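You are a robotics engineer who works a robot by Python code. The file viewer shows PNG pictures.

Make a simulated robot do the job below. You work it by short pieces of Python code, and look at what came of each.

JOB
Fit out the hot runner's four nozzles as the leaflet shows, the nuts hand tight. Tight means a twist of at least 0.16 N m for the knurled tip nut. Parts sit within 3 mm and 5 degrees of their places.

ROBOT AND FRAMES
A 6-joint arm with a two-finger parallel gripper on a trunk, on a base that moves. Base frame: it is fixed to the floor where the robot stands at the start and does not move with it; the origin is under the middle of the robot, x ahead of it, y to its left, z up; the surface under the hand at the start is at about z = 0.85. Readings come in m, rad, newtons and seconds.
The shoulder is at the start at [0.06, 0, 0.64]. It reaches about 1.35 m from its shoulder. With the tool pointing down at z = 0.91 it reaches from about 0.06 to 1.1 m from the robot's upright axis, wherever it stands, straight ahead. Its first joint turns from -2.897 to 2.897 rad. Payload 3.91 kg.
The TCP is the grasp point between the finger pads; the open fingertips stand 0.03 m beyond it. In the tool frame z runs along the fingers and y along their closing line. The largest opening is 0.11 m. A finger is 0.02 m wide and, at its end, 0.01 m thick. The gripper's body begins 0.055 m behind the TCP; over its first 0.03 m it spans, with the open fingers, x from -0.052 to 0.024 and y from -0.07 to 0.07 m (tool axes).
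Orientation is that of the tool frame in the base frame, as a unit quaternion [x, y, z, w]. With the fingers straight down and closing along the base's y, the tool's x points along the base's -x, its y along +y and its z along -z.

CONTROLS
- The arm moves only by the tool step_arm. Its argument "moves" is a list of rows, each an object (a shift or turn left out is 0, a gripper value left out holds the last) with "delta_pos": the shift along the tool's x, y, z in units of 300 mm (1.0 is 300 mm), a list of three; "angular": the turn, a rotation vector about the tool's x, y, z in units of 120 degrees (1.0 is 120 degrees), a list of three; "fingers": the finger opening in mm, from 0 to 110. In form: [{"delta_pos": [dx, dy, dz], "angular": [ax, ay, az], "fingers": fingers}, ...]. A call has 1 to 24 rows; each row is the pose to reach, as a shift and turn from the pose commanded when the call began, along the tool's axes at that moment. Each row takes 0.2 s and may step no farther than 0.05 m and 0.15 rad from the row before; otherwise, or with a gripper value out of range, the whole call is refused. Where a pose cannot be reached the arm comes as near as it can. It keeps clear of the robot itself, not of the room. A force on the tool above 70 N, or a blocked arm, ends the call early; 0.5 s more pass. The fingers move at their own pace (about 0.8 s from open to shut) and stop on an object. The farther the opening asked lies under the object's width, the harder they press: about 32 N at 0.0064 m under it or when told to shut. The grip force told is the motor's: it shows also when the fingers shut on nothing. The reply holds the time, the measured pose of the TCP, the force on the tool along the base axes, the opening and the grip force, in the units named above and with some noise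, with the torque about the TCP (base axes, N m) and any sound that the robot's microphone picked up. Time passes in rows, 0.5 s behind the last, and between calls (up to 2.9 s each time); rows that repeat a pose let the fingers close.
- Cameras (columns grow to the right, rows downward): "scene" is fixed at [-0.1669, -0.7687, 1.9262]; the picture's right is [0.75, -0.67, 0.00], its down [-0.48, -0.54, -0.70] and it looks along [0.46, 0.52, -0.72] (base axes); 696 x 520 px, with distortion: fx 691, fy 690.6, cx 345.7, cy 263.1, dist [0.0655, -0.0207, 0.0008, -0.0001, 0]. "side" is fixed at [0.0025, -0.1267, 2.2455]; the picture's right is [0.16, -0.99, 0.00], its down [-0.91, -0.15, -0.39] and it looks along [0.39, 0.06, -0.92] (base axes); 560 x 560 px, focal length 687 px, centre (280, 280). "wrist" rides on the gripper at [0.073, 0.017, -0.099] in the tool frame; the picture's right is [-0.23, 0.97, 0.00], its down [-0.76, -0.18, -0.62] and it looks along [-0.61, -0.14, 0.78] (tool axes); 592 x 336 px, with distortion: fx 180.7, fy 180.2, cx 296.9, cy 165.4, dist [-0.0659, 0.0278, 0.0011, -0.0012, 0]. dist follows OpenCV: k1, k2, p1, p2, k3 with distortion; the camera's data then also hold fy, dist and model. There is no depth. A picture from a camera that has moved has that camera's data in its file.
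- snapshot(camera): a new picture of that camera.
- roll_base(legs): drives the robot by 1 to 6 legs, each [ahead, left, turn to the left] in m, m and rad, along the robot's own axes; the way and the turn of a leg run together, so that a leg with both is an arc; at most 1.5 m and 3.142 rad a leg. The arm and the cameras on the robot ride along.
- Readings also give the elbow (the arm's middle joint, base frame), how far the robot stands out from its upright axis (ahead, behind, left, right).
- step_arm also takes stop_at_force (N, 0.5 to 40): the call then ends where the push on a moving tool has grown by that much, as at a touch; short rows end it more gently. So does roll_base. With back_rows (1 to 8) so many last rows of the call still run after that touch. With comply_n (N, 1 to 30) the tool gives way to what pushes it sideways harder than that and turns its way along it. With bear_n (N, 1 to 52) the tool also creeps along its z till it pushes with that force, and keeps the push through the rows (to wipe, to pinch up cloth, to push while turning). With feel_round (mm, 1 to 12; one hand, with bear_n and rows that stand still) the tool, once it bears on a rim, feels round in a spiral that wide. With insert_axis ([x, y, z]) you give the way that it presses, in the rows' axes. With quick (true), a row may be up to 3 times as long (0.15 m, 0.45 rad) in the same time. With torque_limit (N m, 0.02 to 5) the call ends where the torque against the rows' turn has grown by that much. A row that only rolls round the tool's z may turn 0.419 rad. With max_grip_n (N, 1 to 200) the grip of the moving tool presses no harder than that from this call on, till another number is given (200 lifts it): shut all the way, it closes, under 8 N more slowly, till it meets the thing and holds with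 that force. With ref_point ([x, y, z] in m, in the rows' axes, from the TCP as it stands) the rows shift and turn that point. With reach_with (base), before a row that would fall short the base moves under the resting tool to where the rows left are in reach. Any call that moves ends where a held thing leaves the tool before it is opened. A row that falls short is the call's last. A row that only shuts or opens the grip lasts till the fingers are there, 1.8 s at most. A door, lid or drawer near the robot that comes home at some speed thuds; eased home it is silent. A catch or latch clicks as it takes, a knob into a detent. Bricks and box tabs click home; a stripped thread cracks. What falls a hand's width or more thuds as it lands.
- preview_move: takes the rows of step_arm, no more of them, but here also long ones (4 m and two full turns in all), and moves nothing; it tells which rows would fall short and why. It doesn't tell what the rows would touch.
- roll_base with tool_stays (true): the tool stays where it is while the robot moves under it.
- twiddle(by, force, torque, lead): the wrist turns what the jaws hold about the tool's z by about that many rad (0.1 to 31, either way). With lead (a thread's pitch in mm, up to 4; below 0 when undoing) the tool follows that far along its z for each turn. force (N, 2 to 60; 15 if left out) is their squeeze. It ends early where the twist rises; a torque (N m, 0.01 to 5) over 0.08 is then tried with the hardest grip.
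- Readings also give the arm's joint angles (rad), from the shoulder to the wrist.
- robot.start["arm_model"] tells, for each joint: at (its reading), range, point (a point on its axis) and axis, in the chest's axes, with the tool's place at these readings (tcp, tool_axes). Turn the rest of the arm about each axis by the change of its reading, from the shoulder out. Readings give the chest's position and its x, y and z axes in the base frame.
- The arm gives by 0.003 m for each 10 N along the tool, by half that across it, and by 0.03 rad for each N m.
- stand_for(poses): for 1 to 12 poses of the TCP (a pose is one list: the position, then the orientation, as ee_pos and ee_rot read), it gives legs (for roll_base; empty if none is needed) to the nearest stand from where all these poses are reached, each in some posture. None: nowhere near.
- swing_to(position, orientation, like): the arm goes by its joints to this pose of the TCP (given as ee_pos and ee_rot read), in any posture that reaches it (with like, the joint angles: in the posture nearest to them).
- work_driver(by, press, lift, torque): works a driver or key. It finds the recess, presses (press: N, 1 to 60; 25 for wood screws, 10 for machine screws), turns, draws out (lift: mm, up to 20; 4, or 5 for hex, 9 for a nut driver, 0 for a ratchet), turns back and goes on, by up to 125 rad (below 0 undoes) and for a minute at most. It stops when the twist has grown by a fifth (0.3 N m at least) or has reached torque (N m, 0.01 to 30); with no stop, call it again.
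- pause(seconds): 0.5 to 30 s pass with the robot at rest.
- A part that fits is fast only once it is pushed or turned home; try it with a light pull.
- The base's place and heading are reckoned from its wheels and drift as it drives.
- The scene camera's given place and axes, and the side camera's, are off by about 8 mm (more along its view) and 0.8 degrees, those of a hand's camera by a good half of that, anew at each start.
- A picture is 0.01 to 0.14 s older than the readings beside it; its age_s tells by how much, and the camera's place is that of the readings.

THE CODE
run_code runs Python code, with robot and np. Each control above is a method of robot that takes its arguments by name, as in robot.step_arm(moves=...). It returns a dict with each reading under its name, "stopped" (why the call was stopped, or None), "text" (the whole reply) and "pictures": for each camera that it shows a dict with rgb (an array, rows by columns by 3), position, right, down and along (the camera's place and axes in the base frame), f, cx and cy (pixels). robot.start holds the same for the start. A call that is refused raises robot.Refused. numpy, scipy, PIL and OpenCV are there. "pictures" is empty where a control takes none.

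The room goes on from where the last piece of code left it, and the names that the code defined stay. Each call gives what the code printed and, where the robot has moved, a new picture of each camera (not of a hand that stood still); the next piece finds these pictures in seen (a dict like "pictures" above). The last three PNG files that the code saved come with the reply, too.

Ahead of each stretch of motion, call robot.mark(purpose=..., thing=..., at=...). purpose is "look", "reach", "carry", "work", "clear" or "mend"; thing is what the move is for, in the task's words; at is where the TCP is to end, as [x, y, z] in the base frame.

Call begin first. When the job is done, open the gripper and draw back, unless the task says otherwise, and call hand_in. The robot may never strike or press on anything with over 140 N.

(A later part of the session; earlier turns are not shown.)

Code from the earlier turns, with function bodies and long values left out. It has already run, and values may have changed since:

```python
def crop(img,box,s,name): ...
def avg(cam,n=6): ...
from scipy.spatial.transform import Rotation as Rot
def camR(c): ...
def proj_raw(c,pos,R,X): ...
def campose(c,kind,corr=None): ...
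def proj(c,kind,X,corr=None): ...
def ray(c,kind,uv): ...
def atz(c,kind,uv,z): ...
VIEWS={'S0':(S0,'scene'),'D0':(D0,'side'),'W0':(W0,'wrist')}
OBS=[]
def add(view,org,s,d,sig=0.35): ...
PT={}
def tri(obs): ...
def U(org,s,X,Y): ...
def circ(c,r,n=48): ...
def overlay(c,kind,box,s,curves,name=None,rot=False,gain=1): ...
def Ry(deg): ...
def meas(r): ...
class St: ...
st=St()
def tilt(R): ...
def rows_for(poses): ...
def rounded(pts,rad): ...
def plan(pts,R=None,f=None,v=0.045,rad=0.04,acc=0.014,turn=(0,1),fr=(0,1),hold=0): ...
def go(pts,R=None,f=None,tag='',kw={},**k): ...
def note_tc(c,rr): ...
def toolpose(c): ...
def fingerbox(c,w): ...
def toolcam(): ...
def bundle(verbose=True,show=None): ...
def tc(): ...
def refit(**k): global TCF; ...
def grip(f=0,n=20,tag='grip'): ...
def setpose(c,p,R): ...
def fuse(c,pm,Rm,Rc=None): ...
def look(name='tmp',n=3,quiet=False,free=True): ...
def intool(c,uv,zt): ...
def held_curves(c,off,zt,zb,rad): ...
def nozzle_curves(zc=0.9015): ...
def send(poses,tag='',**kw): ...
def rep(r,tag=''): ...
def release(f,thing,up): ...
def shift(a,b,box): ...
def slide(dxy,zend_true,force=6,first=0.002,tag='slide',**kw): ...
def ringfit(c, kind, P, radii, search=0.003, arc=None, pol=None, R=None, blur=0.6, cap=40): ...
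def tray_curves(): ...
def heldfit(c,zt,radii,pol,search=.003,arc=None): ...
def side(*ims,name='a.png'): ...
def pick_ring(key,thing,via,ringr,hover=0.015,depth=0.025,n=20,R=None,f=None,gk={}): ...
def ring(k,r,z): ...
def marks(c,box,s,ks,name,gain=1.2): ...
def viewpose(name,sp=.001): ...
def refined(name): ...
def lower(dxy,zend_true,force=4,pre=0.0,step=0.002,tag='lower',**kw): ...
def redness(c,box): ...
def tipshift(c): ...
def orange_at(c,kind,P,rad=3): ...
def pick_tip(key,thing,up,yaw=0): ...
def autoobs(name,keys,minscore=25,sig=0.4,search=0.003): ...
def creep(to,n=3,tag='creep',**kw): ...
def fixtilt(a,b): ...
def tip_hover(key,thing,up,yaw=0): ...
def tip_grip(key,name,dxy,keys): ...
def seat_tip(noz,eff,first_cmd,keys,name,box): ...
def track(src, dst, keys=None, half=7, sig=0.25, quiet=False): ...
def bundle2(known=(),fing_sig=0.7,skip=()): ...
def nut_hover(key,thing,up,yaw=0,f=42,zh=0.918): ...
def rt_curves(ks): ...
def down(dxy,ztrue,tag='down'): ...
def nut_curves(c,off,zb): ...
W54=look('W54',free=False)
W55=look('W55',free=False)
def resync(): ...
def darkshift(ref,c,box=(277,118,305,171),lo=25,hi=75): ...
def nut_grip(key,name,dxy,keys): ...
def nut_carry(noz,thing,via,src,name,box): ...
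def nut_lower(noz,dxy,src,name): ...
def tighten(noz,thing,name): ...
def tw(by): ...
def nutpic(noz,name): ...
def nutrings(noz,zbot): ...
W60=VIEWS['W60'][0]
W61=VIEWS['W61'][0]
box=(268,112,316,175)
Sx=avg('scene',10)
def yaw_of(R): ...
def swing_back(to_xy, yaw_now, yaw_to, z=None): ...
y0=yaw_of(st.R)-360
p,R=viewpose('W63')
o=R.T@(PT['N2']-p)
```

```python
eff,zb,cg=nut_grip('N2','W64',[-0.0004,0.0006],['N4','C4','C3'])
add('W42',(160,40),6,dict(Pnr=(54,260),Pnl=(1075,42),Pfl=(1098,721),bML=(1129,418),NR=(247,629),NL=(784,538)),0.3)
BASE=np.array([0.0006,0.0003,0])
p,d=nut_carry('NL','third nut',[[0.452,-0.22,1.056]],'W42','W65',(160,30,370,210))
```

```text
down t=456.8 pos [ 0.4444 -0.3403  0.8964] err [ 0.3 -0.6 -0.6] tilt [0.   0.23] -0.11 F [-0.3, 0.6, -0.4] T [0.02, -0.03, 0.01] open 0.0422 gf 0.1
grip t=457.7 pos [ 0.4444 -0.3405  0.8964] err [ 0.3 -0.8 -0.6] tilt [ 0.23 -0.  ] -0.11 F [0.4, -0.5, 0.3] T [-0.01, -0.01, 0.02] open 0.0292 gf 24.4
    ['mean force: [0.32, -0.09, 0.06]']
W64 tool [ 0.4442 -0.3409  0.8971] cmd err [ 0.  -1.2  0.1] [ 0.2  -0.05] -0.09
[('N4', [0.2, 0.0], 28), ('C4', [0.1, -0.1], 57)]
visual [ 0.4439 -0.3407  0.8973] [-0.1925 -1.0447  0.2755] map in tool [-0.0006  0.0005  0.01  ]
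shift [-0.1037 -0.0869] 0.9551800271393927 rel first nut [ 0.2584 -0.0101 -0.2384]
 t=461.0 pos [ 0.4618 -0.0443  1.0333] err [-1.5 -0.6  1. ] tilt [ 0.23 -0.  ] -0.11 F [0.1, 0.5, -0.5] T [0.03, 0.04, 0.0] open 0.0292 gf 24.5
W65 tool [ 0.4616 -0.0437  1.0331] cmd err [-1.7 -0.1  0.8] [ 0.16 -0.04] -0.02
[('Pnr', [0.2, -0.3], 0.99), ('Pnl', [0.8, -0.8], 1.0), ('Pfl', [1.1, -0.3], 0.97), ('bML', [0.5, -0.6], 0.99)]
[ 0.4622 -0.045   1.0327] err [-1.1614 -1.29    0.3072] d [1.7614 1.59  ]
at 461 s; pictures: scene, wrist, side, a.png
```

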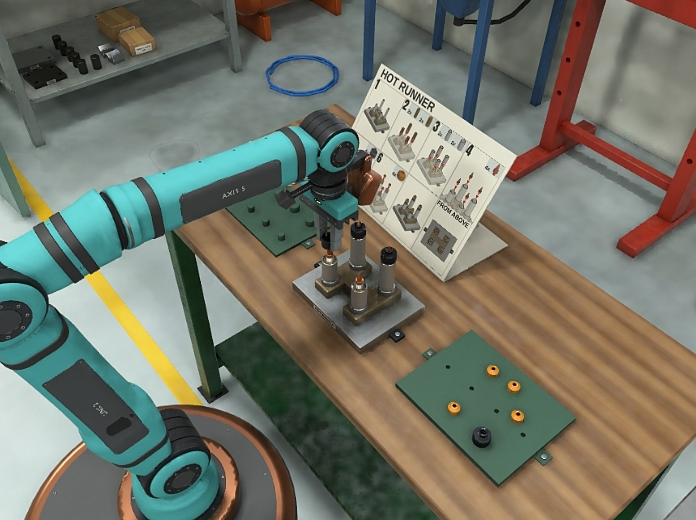

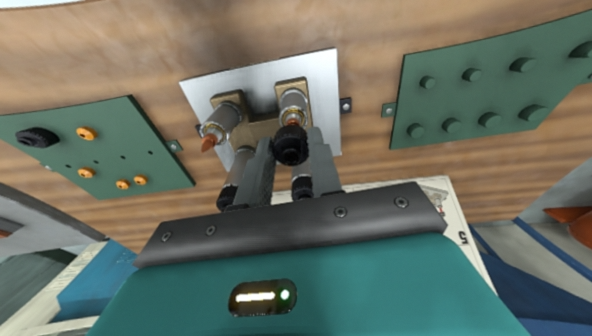

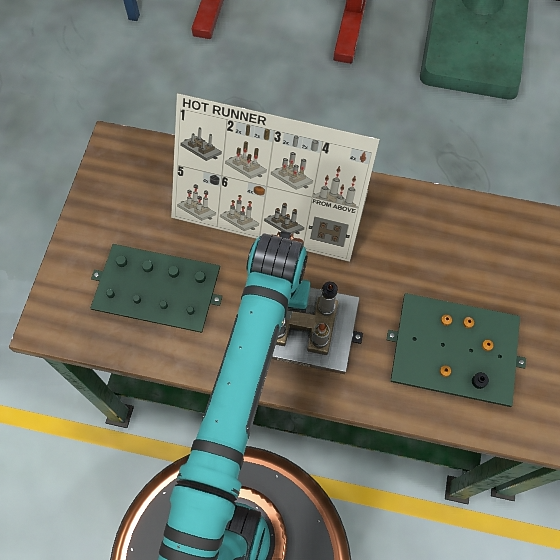

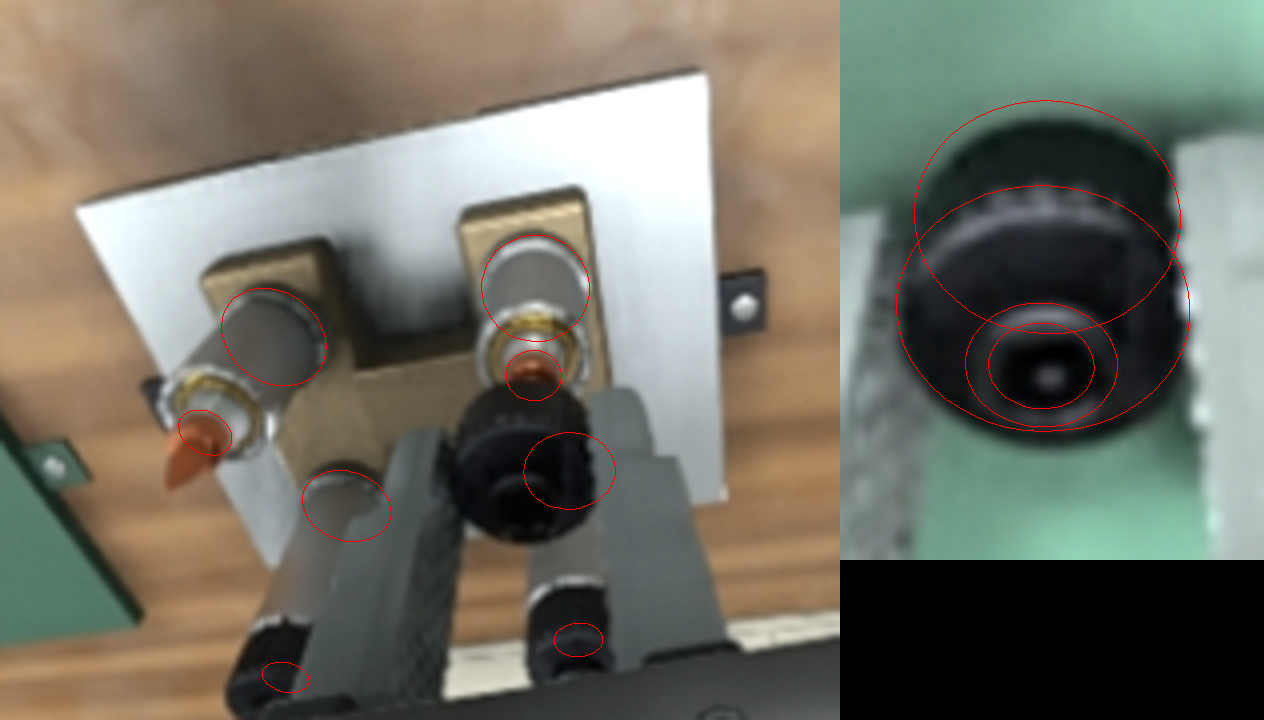

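```python
q,r=nut_lower('NL',[0.0007,0.0010],'W42','W66')
```

```text
lower t=464.1 pos [ 0.4631 -0.0433  0.9989] err [-0.9 -0.6  3.8] tilt [ 0.23 -0.11] -0.11 F [-0.1, -3.6, 0.9] T [-0.03, -0.03, -0.01] open 0.029 gf 24.3
    ["stopped in row 12: the force on the tool changed by as much as was asked; the commanded pose now lies on the row's line, as far along as the tool got"]
W66 tool [ 0.4633 -0.0439  0.9987] cmd err [-0.7 -1.2 -0.2] [ 0.26 -0.15] -0.08
[('Pnr', [-0.3, -0.2], 1.0), ('Pnl', [-0.3, -0.4], 1.0), ('Pfl', [-0.2, -0.2], 0.99), ('bML', [-0.2, -0.3], 0.99)]
[ 0.4636 -0.0439  0.9987] nut bottom rel nozzle top -3.5983176964411445 tool-nozzle [-0.1606  0.1843]
at 464 s; pictures: scene, wrist, side
```

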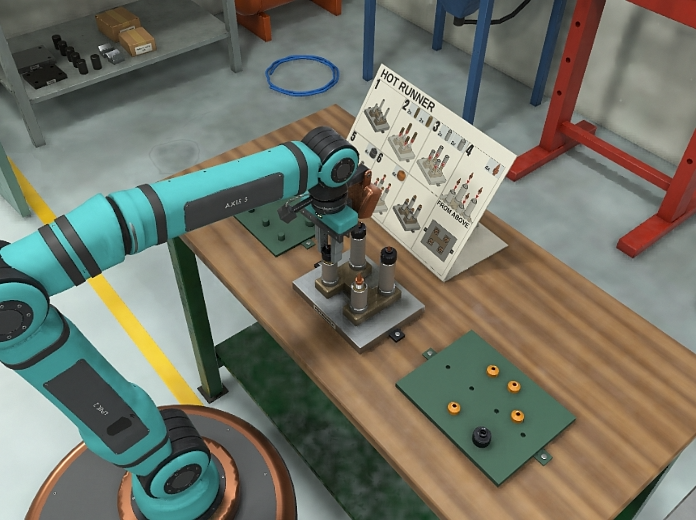

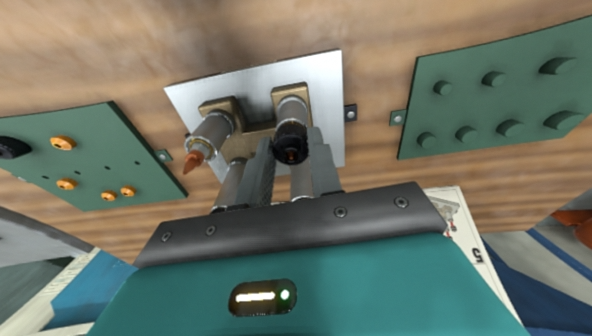

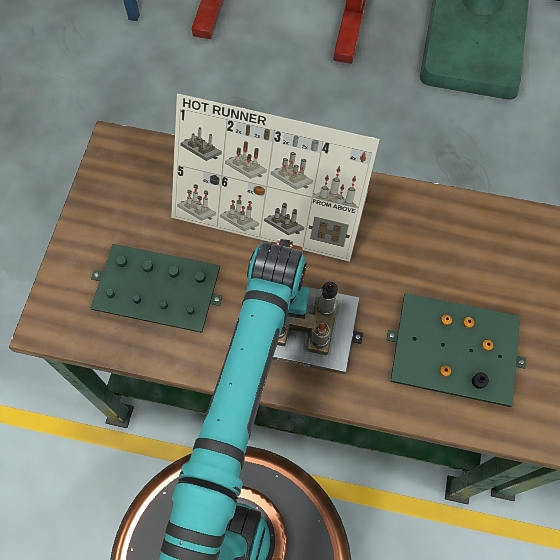

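```python
robot.mark(purpose='work',thing='third nut',at=[PT['NL'][0],PT['NL'][1],0.993])
creep(st.p+np.array([0,-0.0006,-0.0005]),1)
r=tw(18.5)
nutpic('NL','W67')
```

```text
creep t=464.4 pos [ 0.4631 -0.0433  0.9989] err [-0.9 -0.   0.5] tilt [ 0.23 -0.11] -0.11 F [-0.6, -1.4, 0.7] T [-0.09, 0.0, -0.03] open 0.029 gf 24.5
['time_s: 523.9', 'ee_pos: [0.4638, -0.0436, 0.9949]', 'mean force: [0.26, -0.37, 0.0]', 'joint angles: [0.105, -0.323, 0.0, 2.005, -0.007, 1.457, 2.519]', 'fingers rolled: 18.326', 'strokes: 7'] None
W67 tool [ 0.464  -0.0443  0.9949] cmd err [-0.1 -1.  -3.5] [-0.12 -0.28] -150.21
at 524 s; pictures: scene, wrist, side, a.png
```

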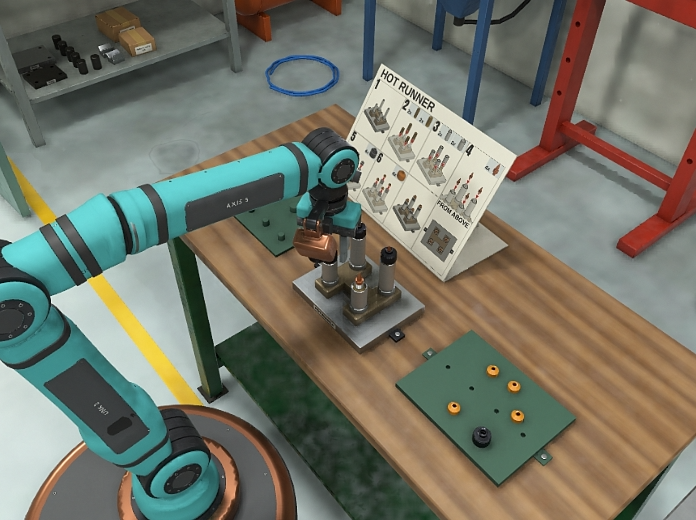

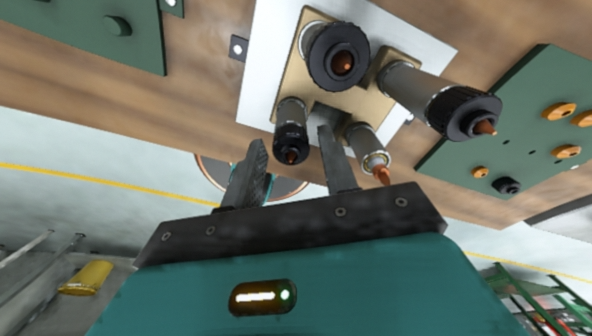

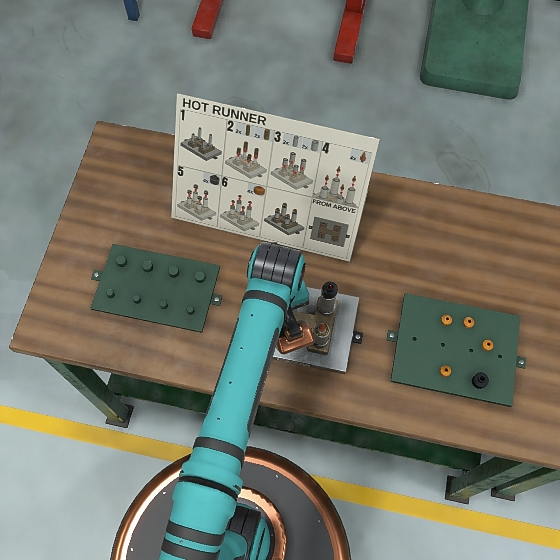

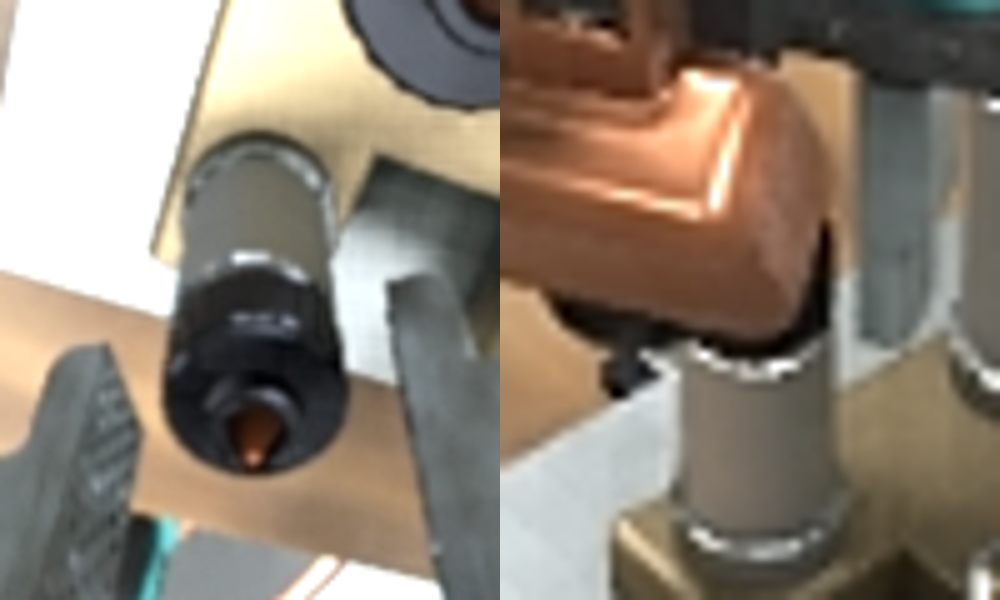

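```python
r=tw(18.0)
nutpic('NL','W68')
```

```text
['time_s: 579.4', 'ee_pos: [0.4639, -0.0425, 0.9947]', 'mean force: [0.05, 0.13, -0.03]', 'joint angles: [0.105, -0.328, 0.0, 2.012, -0.005, 1.445, -0.122]', 'fingers rolled: 9.896', 'strokes: 6', 'stopped: the twist at the wrist rose to the torque asked for'] the twist at the wrist rose to the torque asked for
W68 tool [ 0.4639 -0.0436  0.9947] cmd err [-0.2 -0.3 -3.7] [ 0.79 -0.48] 1.02
at 579 s; pictures: scene, wrist, side, a.png
```

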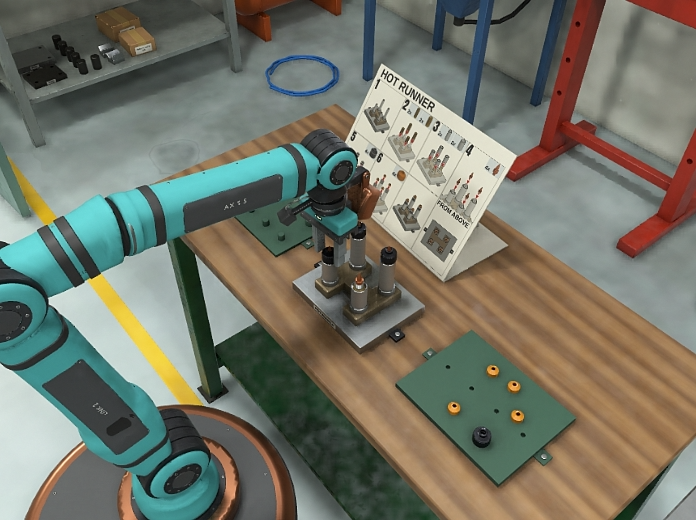

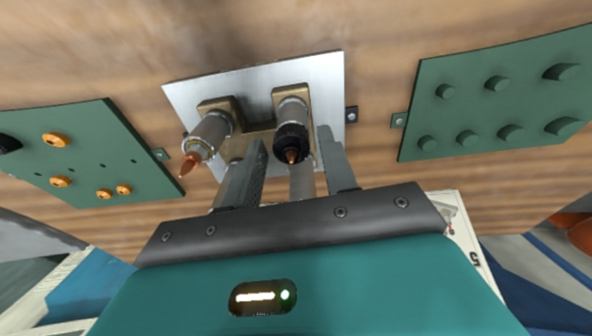

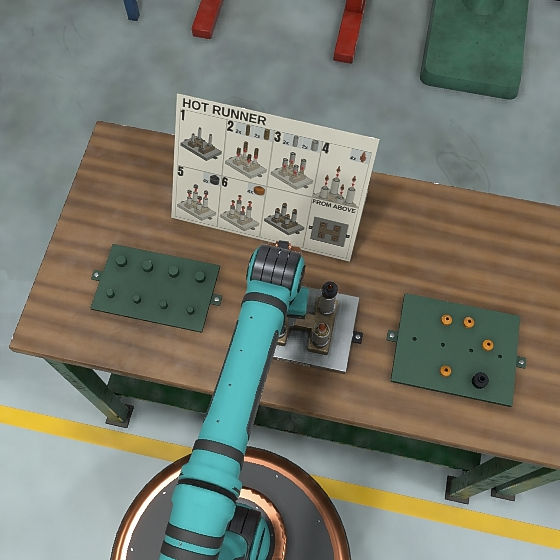

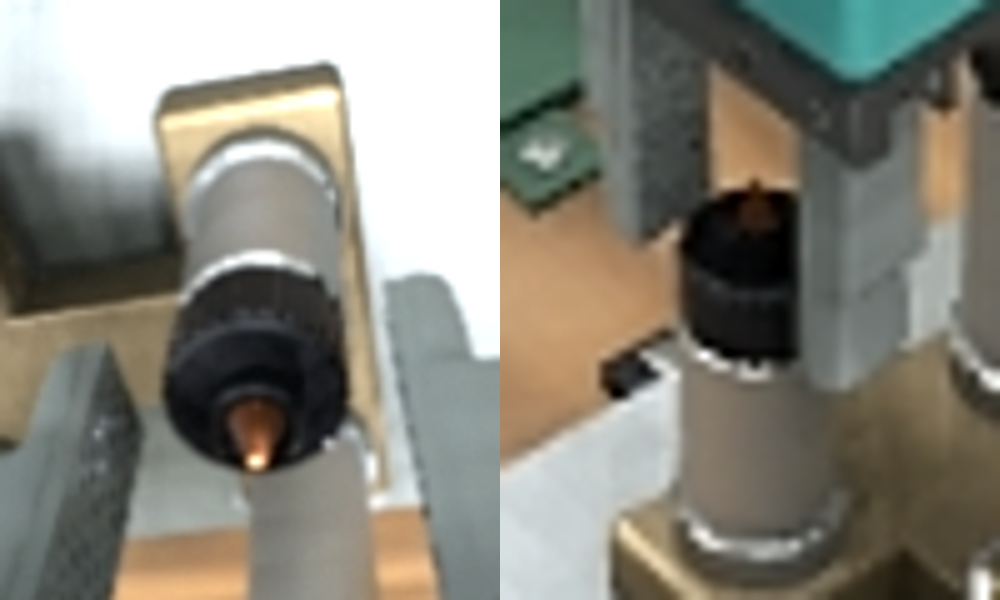

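```python
resync(); BASE=np.array([0.0,0.0,0.0])
robot.mark(purpose='clear',thing='third nut',at=[st.p[0],st.p[1],1.04])
nut_hover('N4','last nut',1.062,f=42)
W69=look('W69'); autoobs('W69',['N4','C1','C2','C3','C4'])
p,R=viewpose('W69'); o=R.T@(PT['N4']-p); print(p,(p-st.p)*1000,'in tool',o)
overlay(refined('W69'),'wrist',(240,70,440,210),5,rt_curves(['C4','C3','N4','C1','C2']),'a.png',gain=1.4)
```

```text
t=583.1 pos [ 0.4289 -0.4745  0.9216] err [-2.2 -3.7  3.6] tilt [-0.11 -0.  ] 0.11 F [0.4, -0.3, -0.9] T [-0.04, 0.01, 0.01] open 0.0422 gf 0.1
W69 tool [ 0.4295 -0.4741  0.9216] cmd err [-1.6 -3.3  3.6] [-0.09 -0.07] 0.05
[('N4', [-0.3, 0.9], 20), ('C1', [-2.2, 2.6], 0), ('C3', [0.1, 0.4], 45), ('C4', [0.2, 0.6], 66)]
[ 0.4295 -0.4746  0.9214] [-1.5634 -3.7539  3.4171] in tool [-0.0016  0.0038  0.034 ]
at 583 s; pictures: scene, wrist, side, a.png
```

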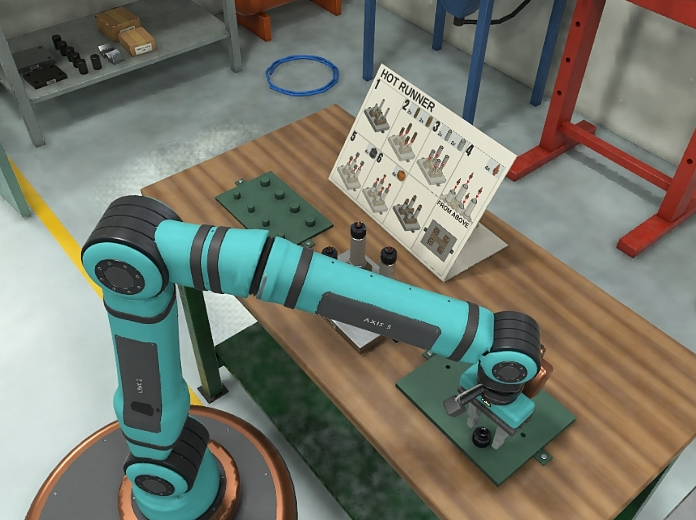

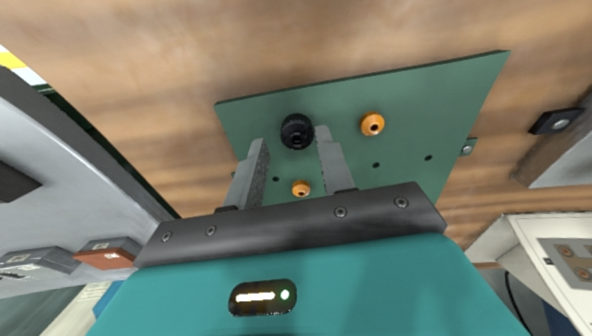

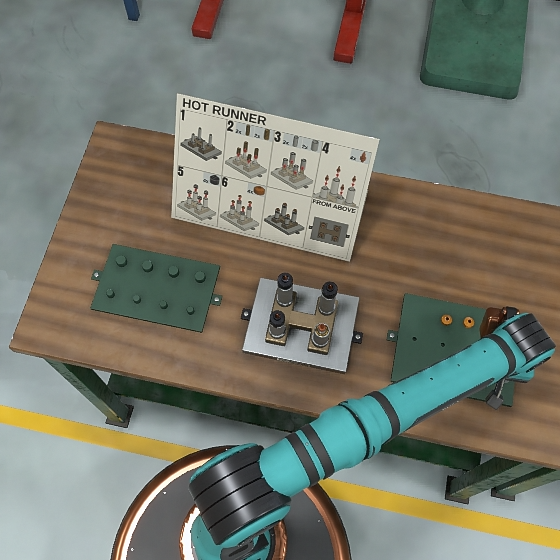

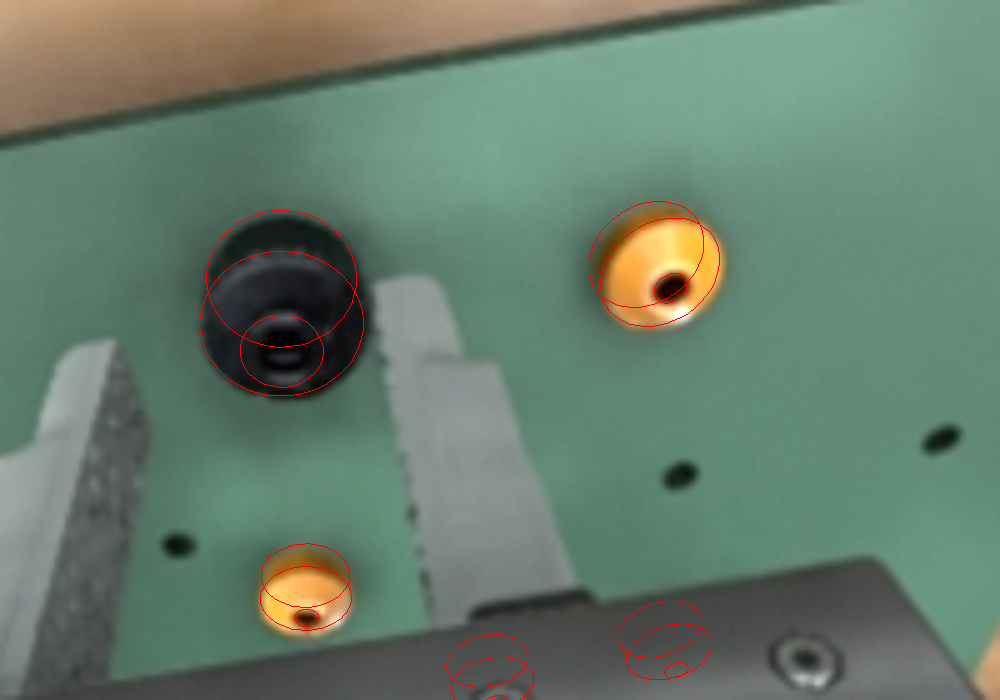

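```python
p=p.copy(); p[2]=st.p[2]+0.003
eff,zb,cg=nut_grip('N4','W70',[0.0008,0.0022],['C4','C3'])
BASE=np.array([0.0002,0.0,0.0])
p,d=nut_carry('NR','last nut',[[0.445,-0.3,1.056]],'W46','W71',(220,30,440,210))
```

```text
down t=584.6 pos [ 0.4305 -0.4692  0.8958] err [-1.4 -0.6  0.4] tilt [-0.11 -0.11] 0.11 F [-0.5, -1.4, -0.4] T [0.03, -0.02, -0.01] open 0.0422 gf 0.1
grip t=585.6 pos [ 0.4301 -0.4692  0.8961] err [-1.8 -0.6  0.7] tilt [-0.23 -0.  ] 0.11 F [0.5, -0.7, 1.3] T [-0.05, -0.01, 0.01] open 0.0295 gf 25.8
    ['mean force: [0.43, 0.03, 0.86]']
W70 tool [ 0.4299 -0.469   0.8958] cmd err [-1.9 -0.4  0.4] [-0.22 -0.09] 0.05
[('C4', [-1.6, 0.2], 67)]
visual [ 0.4311 -0.4694  0.8962] [-0.7739 -0.7158  0.8052] map in tool [-0.     -0.0015  0.0088]
shift [-0.3972 -0.3266] 0.9184143091405098 rel first nut [ 1.2396  0.0361 -1.2948]
 t=588.8 pos [ 0.4574 -0.1342  1.0327] err [-2.3 -0.7  1.5] tilt [-0.23 -0.  ] 0.11 F [0.2, 0.6, -0.6] T [-0.03, -0.01, 0.0] open 0.0295 gf 25.7
W71 tool [ 0.4573 -0.1338  1.0328] cmd err [-2.3 -0.3  1.6] [-0.13 -0.08] 0.08
[('Pnr', [0.4, 0.2], 1.0), ('Pnl', [0.4, -0.0], 1.0), ('Pfl', [0.2, -0.0], 0.99), ('bML', 'lost', 0.83), ('bMR', [0.4, 0.3], 0.98)]
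[ 0.4571 -0.1342  1.0326] err [-2.5598 -0.7098  1.3906] d [2.7598 0.7098]
at 589 s; pictures: scene, wrist, side, a.png
```

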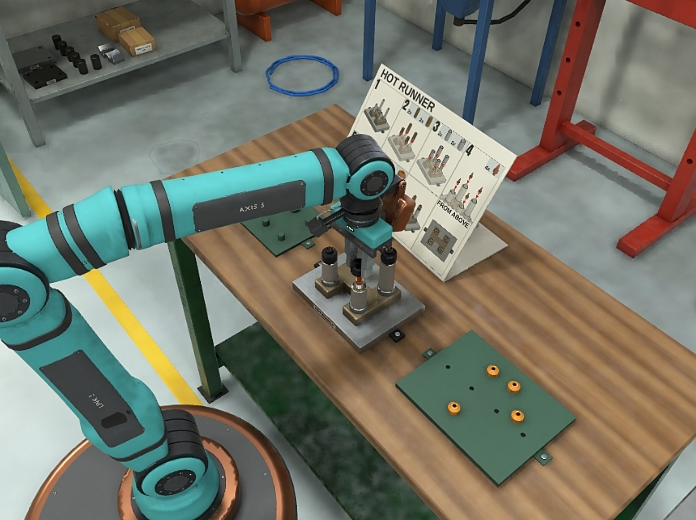

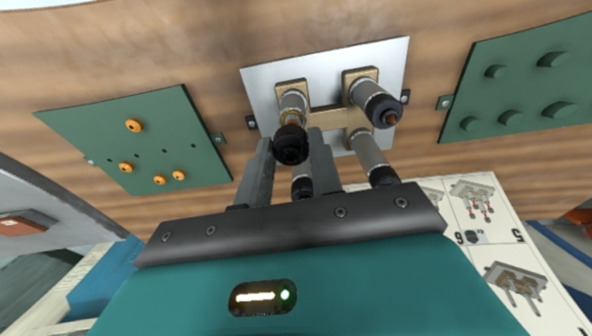

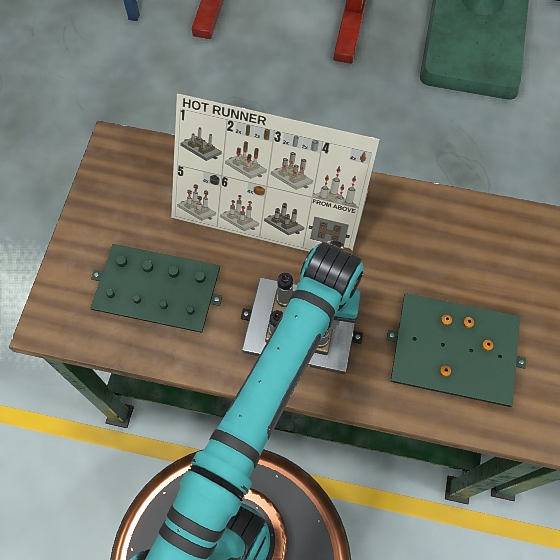

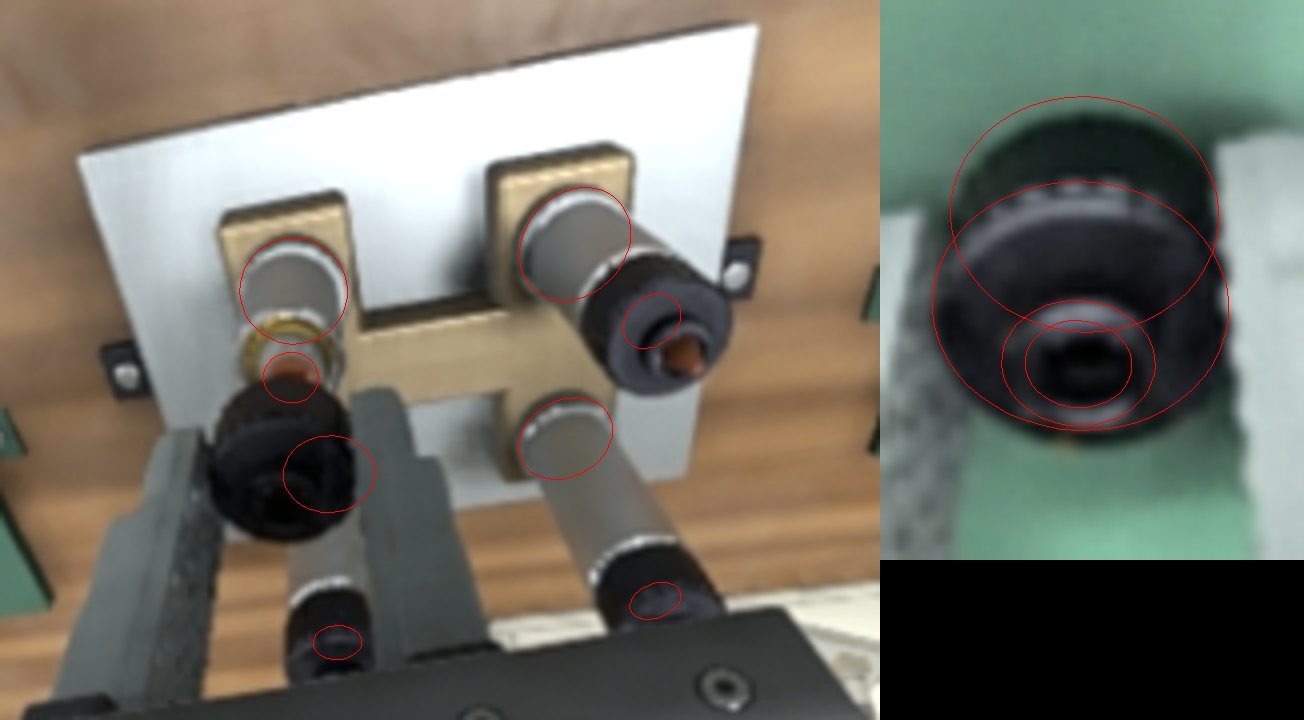

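```python
q,r=nut_lower('NR',[0.0012,0.0002],'W46','W72')
```

```text
lower t=592.0 pos [ 0.4591 -0.1329  0.9985] err [-1.8  0.4  5.3] tilt [-0.23 -0.  ] 0.11 F [1.3, 1.3, -0.4] T [0.04, 0.01, -0.02] open 0.0295 gf 24.9
    ["stopped in row 12: the force on the tool changed by as much as was asked; the commanded pose now lies on the row's line, as far along as the tool got"]
W72 tool [ 0.4593 -0.1326  0.9983] cmd err [-1.6  0.6 -0.2] [-0.18 -0.05] 0.07
[('Pnr', [1.0, -0.8], 1.0), ('Pnl', [1.6, -1.2], 1.0), ('Pfl', [1.0, -0.8], 0.99), ('bML', 'lost', 0.8), ('bMR', [0.8, -0.3], 0.92)]
[ 0.4598 -0.1341  0.9982] nut bottom rel nozzle top -3.0418749989498117 tool-nozzle [1.1117 0.1222]
at 592 s; pictures: scene, wrist, side
```

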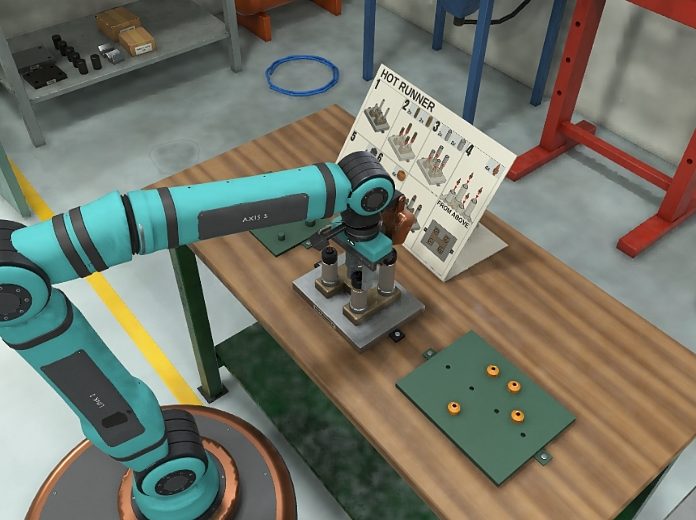

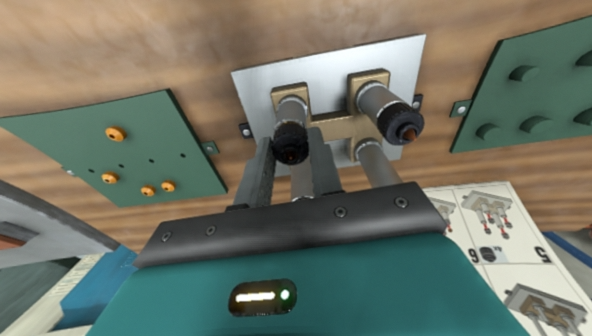

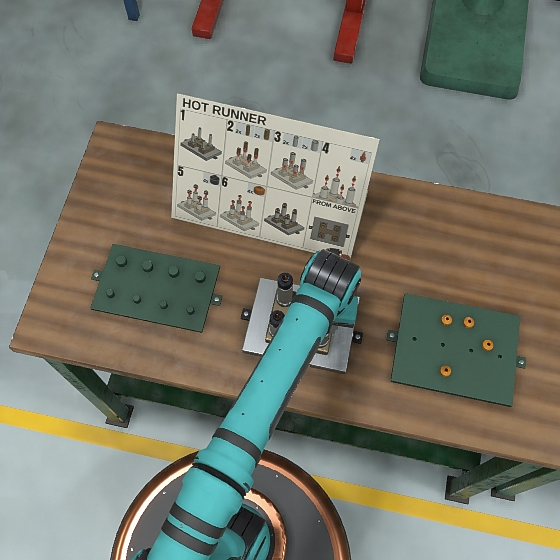

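```python
robot.mark(purpose='work',thing='last nut',at=[PT['NR'][0],PT['NR'][1],0.992])
r=tw(18.5)
if not r['stopped']: r=tw(18.0)
nutpic('NR','W73')
```

```text
['time_s: 652.0', 'ee_pos: [0.4571, -0.1337, 0.9942]', 'mean force: [0.1, 0.14, -0.32]', 'joint angles: [0.33, -0.3, 0.0, 1.991, 0.01, 1.445, 2.459]', 'fingers rolled: 18.5', 'strokes: 7'] None
['time_s: 694.8', 'ee_pos: [0.4577, -0.1345, 0.9917]', 'mean force: [0.2, 0.12, -0.24]', 'joint angles: [0.326, -0.3, 0.0, 1.993, 0.0, 1.443, -0.443]', 'fingers rolled: 6.475', 'strokes: 5', 'stopped: the twist at the wrist rose to the torque asked for'] the twist at the wrist rose to the torque asked for
W73 tool [ 0.4584 -0.1344  0.9916] cmd err [-2.5 -1.1 -6.9] [ 0.16 -0.09] 6.73
at 695 s; pictures: scene, wrist, side, a.png
```

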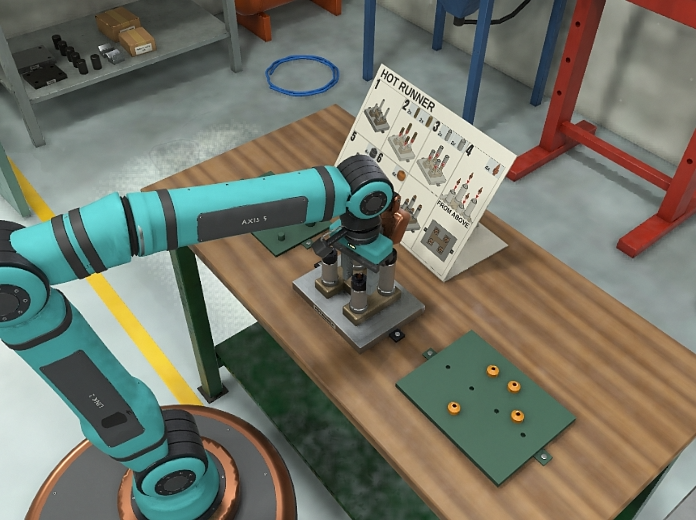

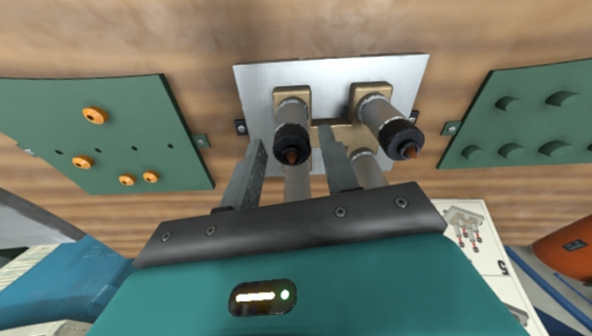

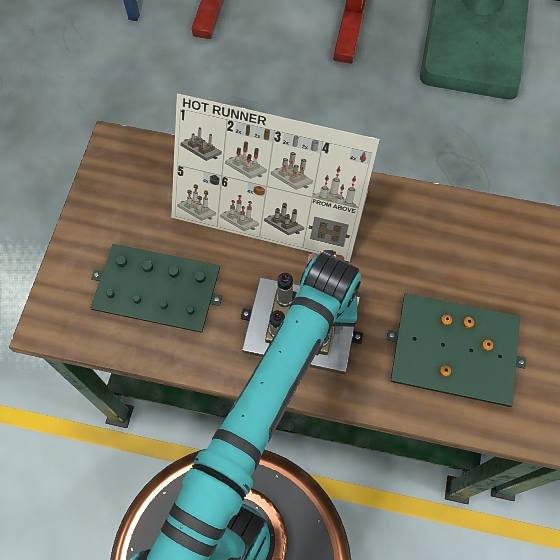

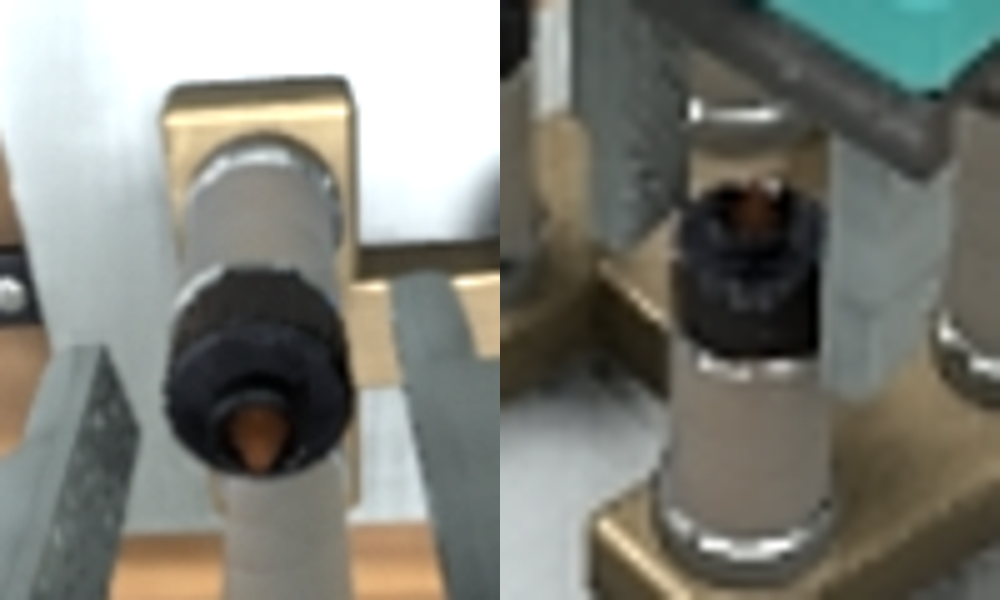

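```python
resync(); BASE=np.array([0.0,0.0,0.0])
robot.mark(purpose='clear',thing='last nut',at=[st.p[0],st.p[1],1.04])
def cap_hover(key,thing,up,name,keys):
    h=PT[key]; x,y=h[:2]-BASE[:2]
    robot.mark(purpose='reach',thing=thing,at=[h[0],h[1],0.8945])
    mid=[(x+st.p[0])/2 if st.p[0]>0.5 else st.p[0]+0.02,min(y+0.08,-0.24),min(up,1.04)]
    go([[st.p[0],st.p[1],up],mid,[x,y,0.975],[x,y,0.912]],Ry(0),f=34,fr=(.3,1),rad=0.035,turn=(.2,.8),acc=0.012)
    c=look(name); autoobs(name,keys); p,R=viewpose(name); o=R.T@(PT[key]-p); print(p,(p-st.p)*1000,'in tool',o)
    assert any(b[0]==name and b[1]==key for b in OBS)
    return p,PT[key][:2]+np.array([0,0.0004])-p[:2]
p,d=cap_hover('C1','first cap',1.062,'W74',['C1','C2','C3','C4'])
overlay(refined('W74'),'wrist',(180,50,380,190),5,rt_curves(['C1','C2','C3']),'a.png',gain=1.1); print(d*1000)
```

```text
t=698.4 pos [ 0.5515 -0.3948  0.9117] err [-2.7  0.  -0.3] tilt [ 0.23 -0.  ] -0.11 F [-0.1, 0.2, -0.3] T [-0.02, 0.0, -0.01] open 0.0344 gf 0.0
W74 tool [ 0.5515 -0.3947  0.9117] cmd err [-2.6  0.1 -0.3] [ 0.21 -0.06] -0.1
[('C1', [-0.3, 0.0], 40), ('C2', [-0.3, 0.3], 48), ('C3', [0.2, -0.0], 69)]
[ 0.5515 -0.3947  0.9121] [-2.6809  0.1409  0.0785] in tool [-0.0025 -0.0001  0.0382]
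[2.6809 0.2591]
at 698 s; pictures: scene, wrist, side, a.png
```

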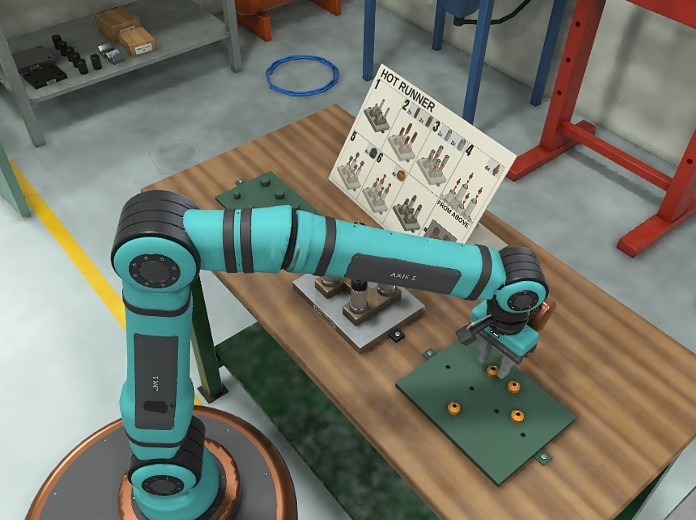

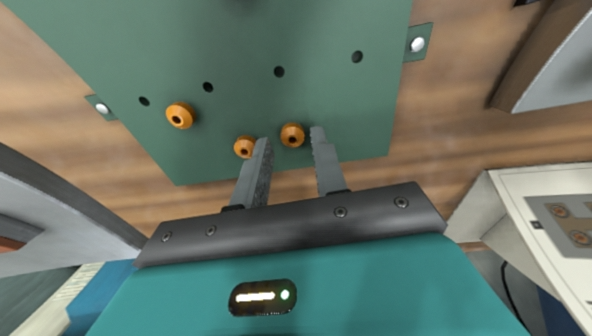

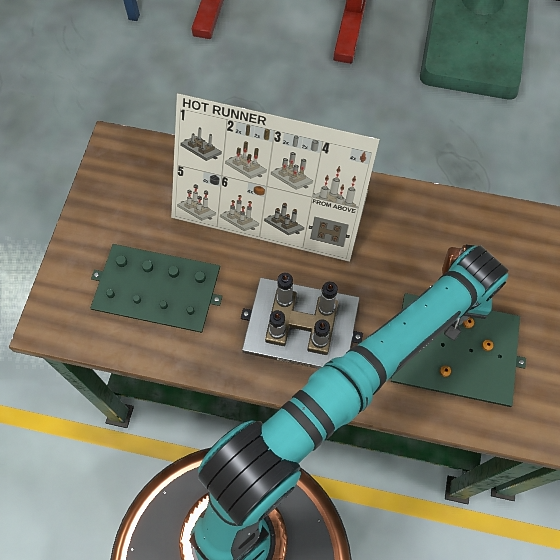

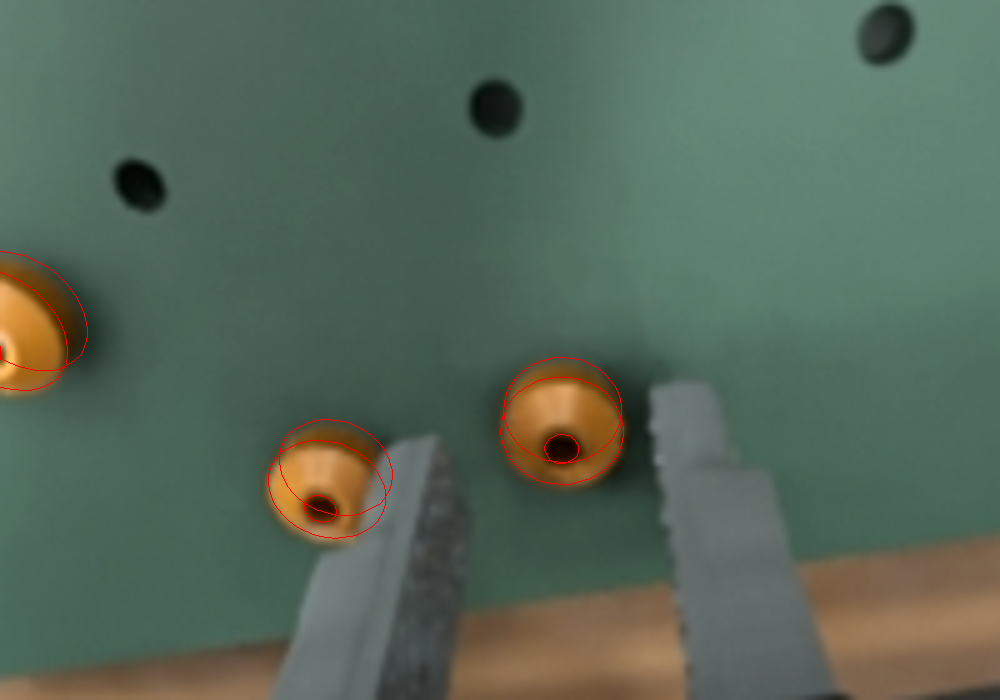

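```python
st.err=np.array([0,0,0.0])
down([0.0014,0.0002],0.8945)
grip(0,32)
cg=look('Wc1g',free=False)
zt=st.tp[2]-0.874
eff,s=heldfit(cg,zt,[.003],[1]); print(eff,s,zt)
side(overlay(cg,'wrist',(250,100,335,190),8,[],gain=1.5))
```

```text
down t=699.8 pos [ 0.5549 -0.3942  0.8957] err [-0.7  0.4  1.2] tilt [ 0.23 -0.  ] -0.11 F [0.3, 0.2, 0.3] T [-0.02, 0.0, 0.02] open 0.0344 gf 0.1
grip t=700.3 pos [ 0.5544 -0.3937  0.8952] err [-1.2  0.9  0.7] tilt [ 0.23 -0.  ] -0.11 F [0.1, -0.4, -0.5] T [0.0, -0.01, 0.0] open 0.0204 gf 31.9
    ['mean force: [-0.22, 0.03, 0.31]']
Wc1g tool [ 0.5548 -0.394   0.8955] cmd err [-0.7  0.6  1. ] [0.27 0.03] -0.1
[ 0.0016 -0.0001  0.0215] 36.858171649223 0.0214706226355863
at 700 s; pictures: scene, wrist, side, a.png
```

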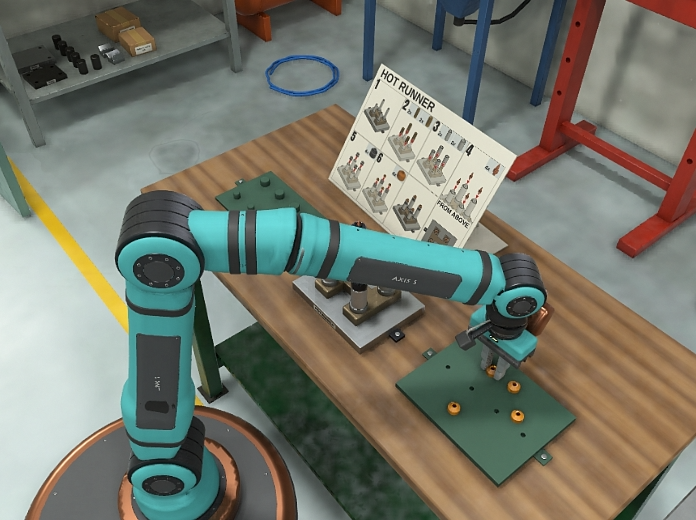

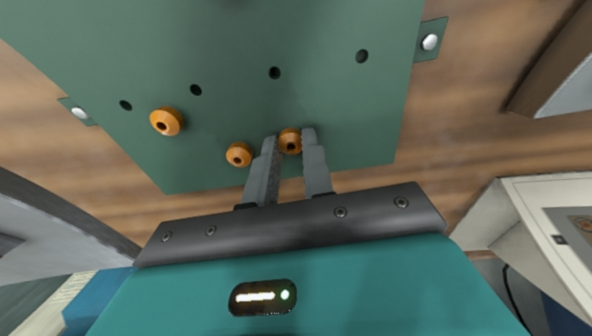

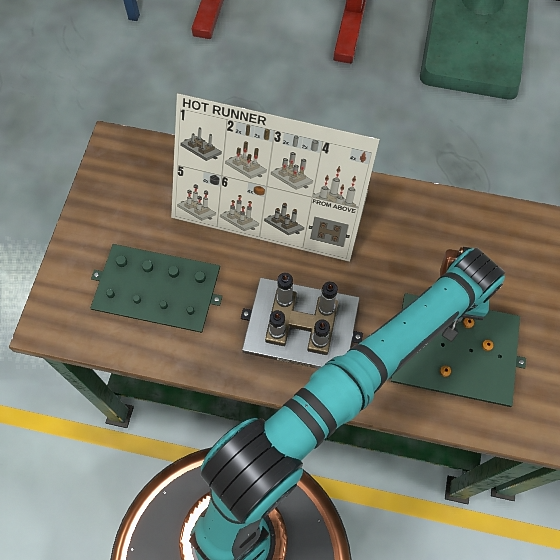

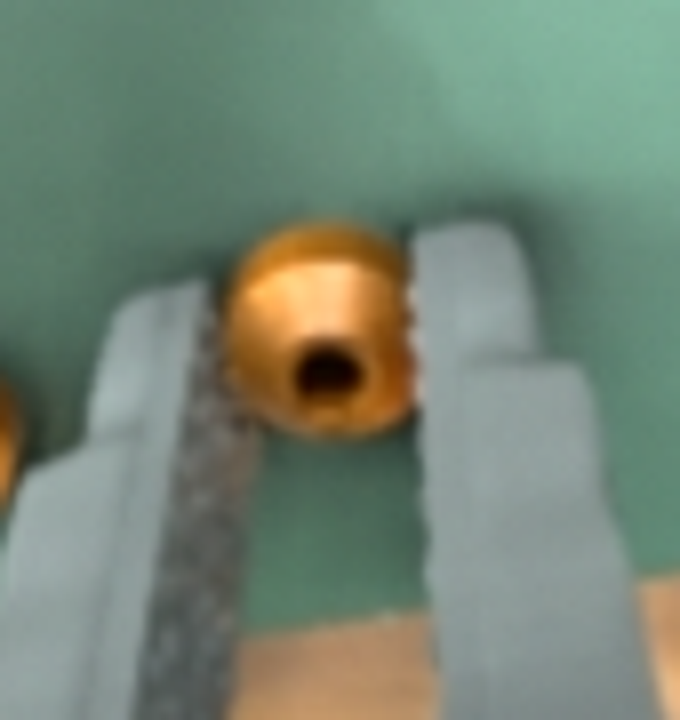

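```python
print(list(PT.keys()))
print([o[1] for o in OBS if o[0]==list(VIEWS)[-2]], list(VIEWS)[-3:])
keys=[o[1] for o in OBS if o[0]==list(VIEWS)[-2]]
autoobs('Wc1g',[k for k in keys if k!='C1']); p,R=viewpose('Wc1g'); print(p, R.T@(PT['C1']-p))
for zt in (.0205,.0215,.0225): print(heldfit(cg,zt,[.003],[1]))
```

```text
['C1', 'C2', 'C3', 'C4', 'FL', 'FR', 'H1', 'H2', 'H3', 'H4', 'Lfr', 'Lnl', 'Lnr', 'N1', 'N2', 'N3', 'N4', 'NL', 'NR', 'Pfr', 'Pnr', 'Rfl', 'Rfr', 'Rnl', 'Rnr', 'S1', 'S2', 'S3', 'S4', 'bLR', 'bMR', 'bRL', 'bRR', 'Lfl', 'Pfl', 'Pnl', 'bML', 'bLL', 'H2b', 'T1', 'T2', 'T3', 'T4']
['C1', 'C2', 'C3'] ['W73', 'W74', 'Wc1g']
[('C2', [0.6, -0.3], 56), ('C3', [0.8, -0.5], 73)]
[ 0.5542 -0.3938  0.8953] [ 0.0001 -0.001   0.0213]
(array([0.0022, 0.0001, 0.0205]), np.float64(37.23840514918013))
(array([ 0.0016, -0.0001,  0.0215]), np.float64(36.84518960249169))
(array([ 0.001 , -0.0003,  0.0225]), np.float64(36.449091143838494))
at 700 s; pictures: none, as the robot has not moved
```

```python
def cap_curves(c,off,zt):
    p,R=toolpose(c); return [p+circ([off[0],off[1],z],r)@R.T for z,r in((zt,.003),(zt+.006,.0112),(zt+.014,.0112))]
ims=[]
for zt_ in (.0215,.0235):
    e,_=heldfit(cg,zt_,[.003],[1]); print(e)
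    ims.append(overlay(cg,'wrist',(268,118,315,165),14,cap_curves(cg,e,zt_),gain=1.4))
side(*ims)
```

```text
[ 0.0016 -0.0001  0.0215]
[ 0.0004 -0.0004  0.0235]
at 700 s; pictures: a.png
```

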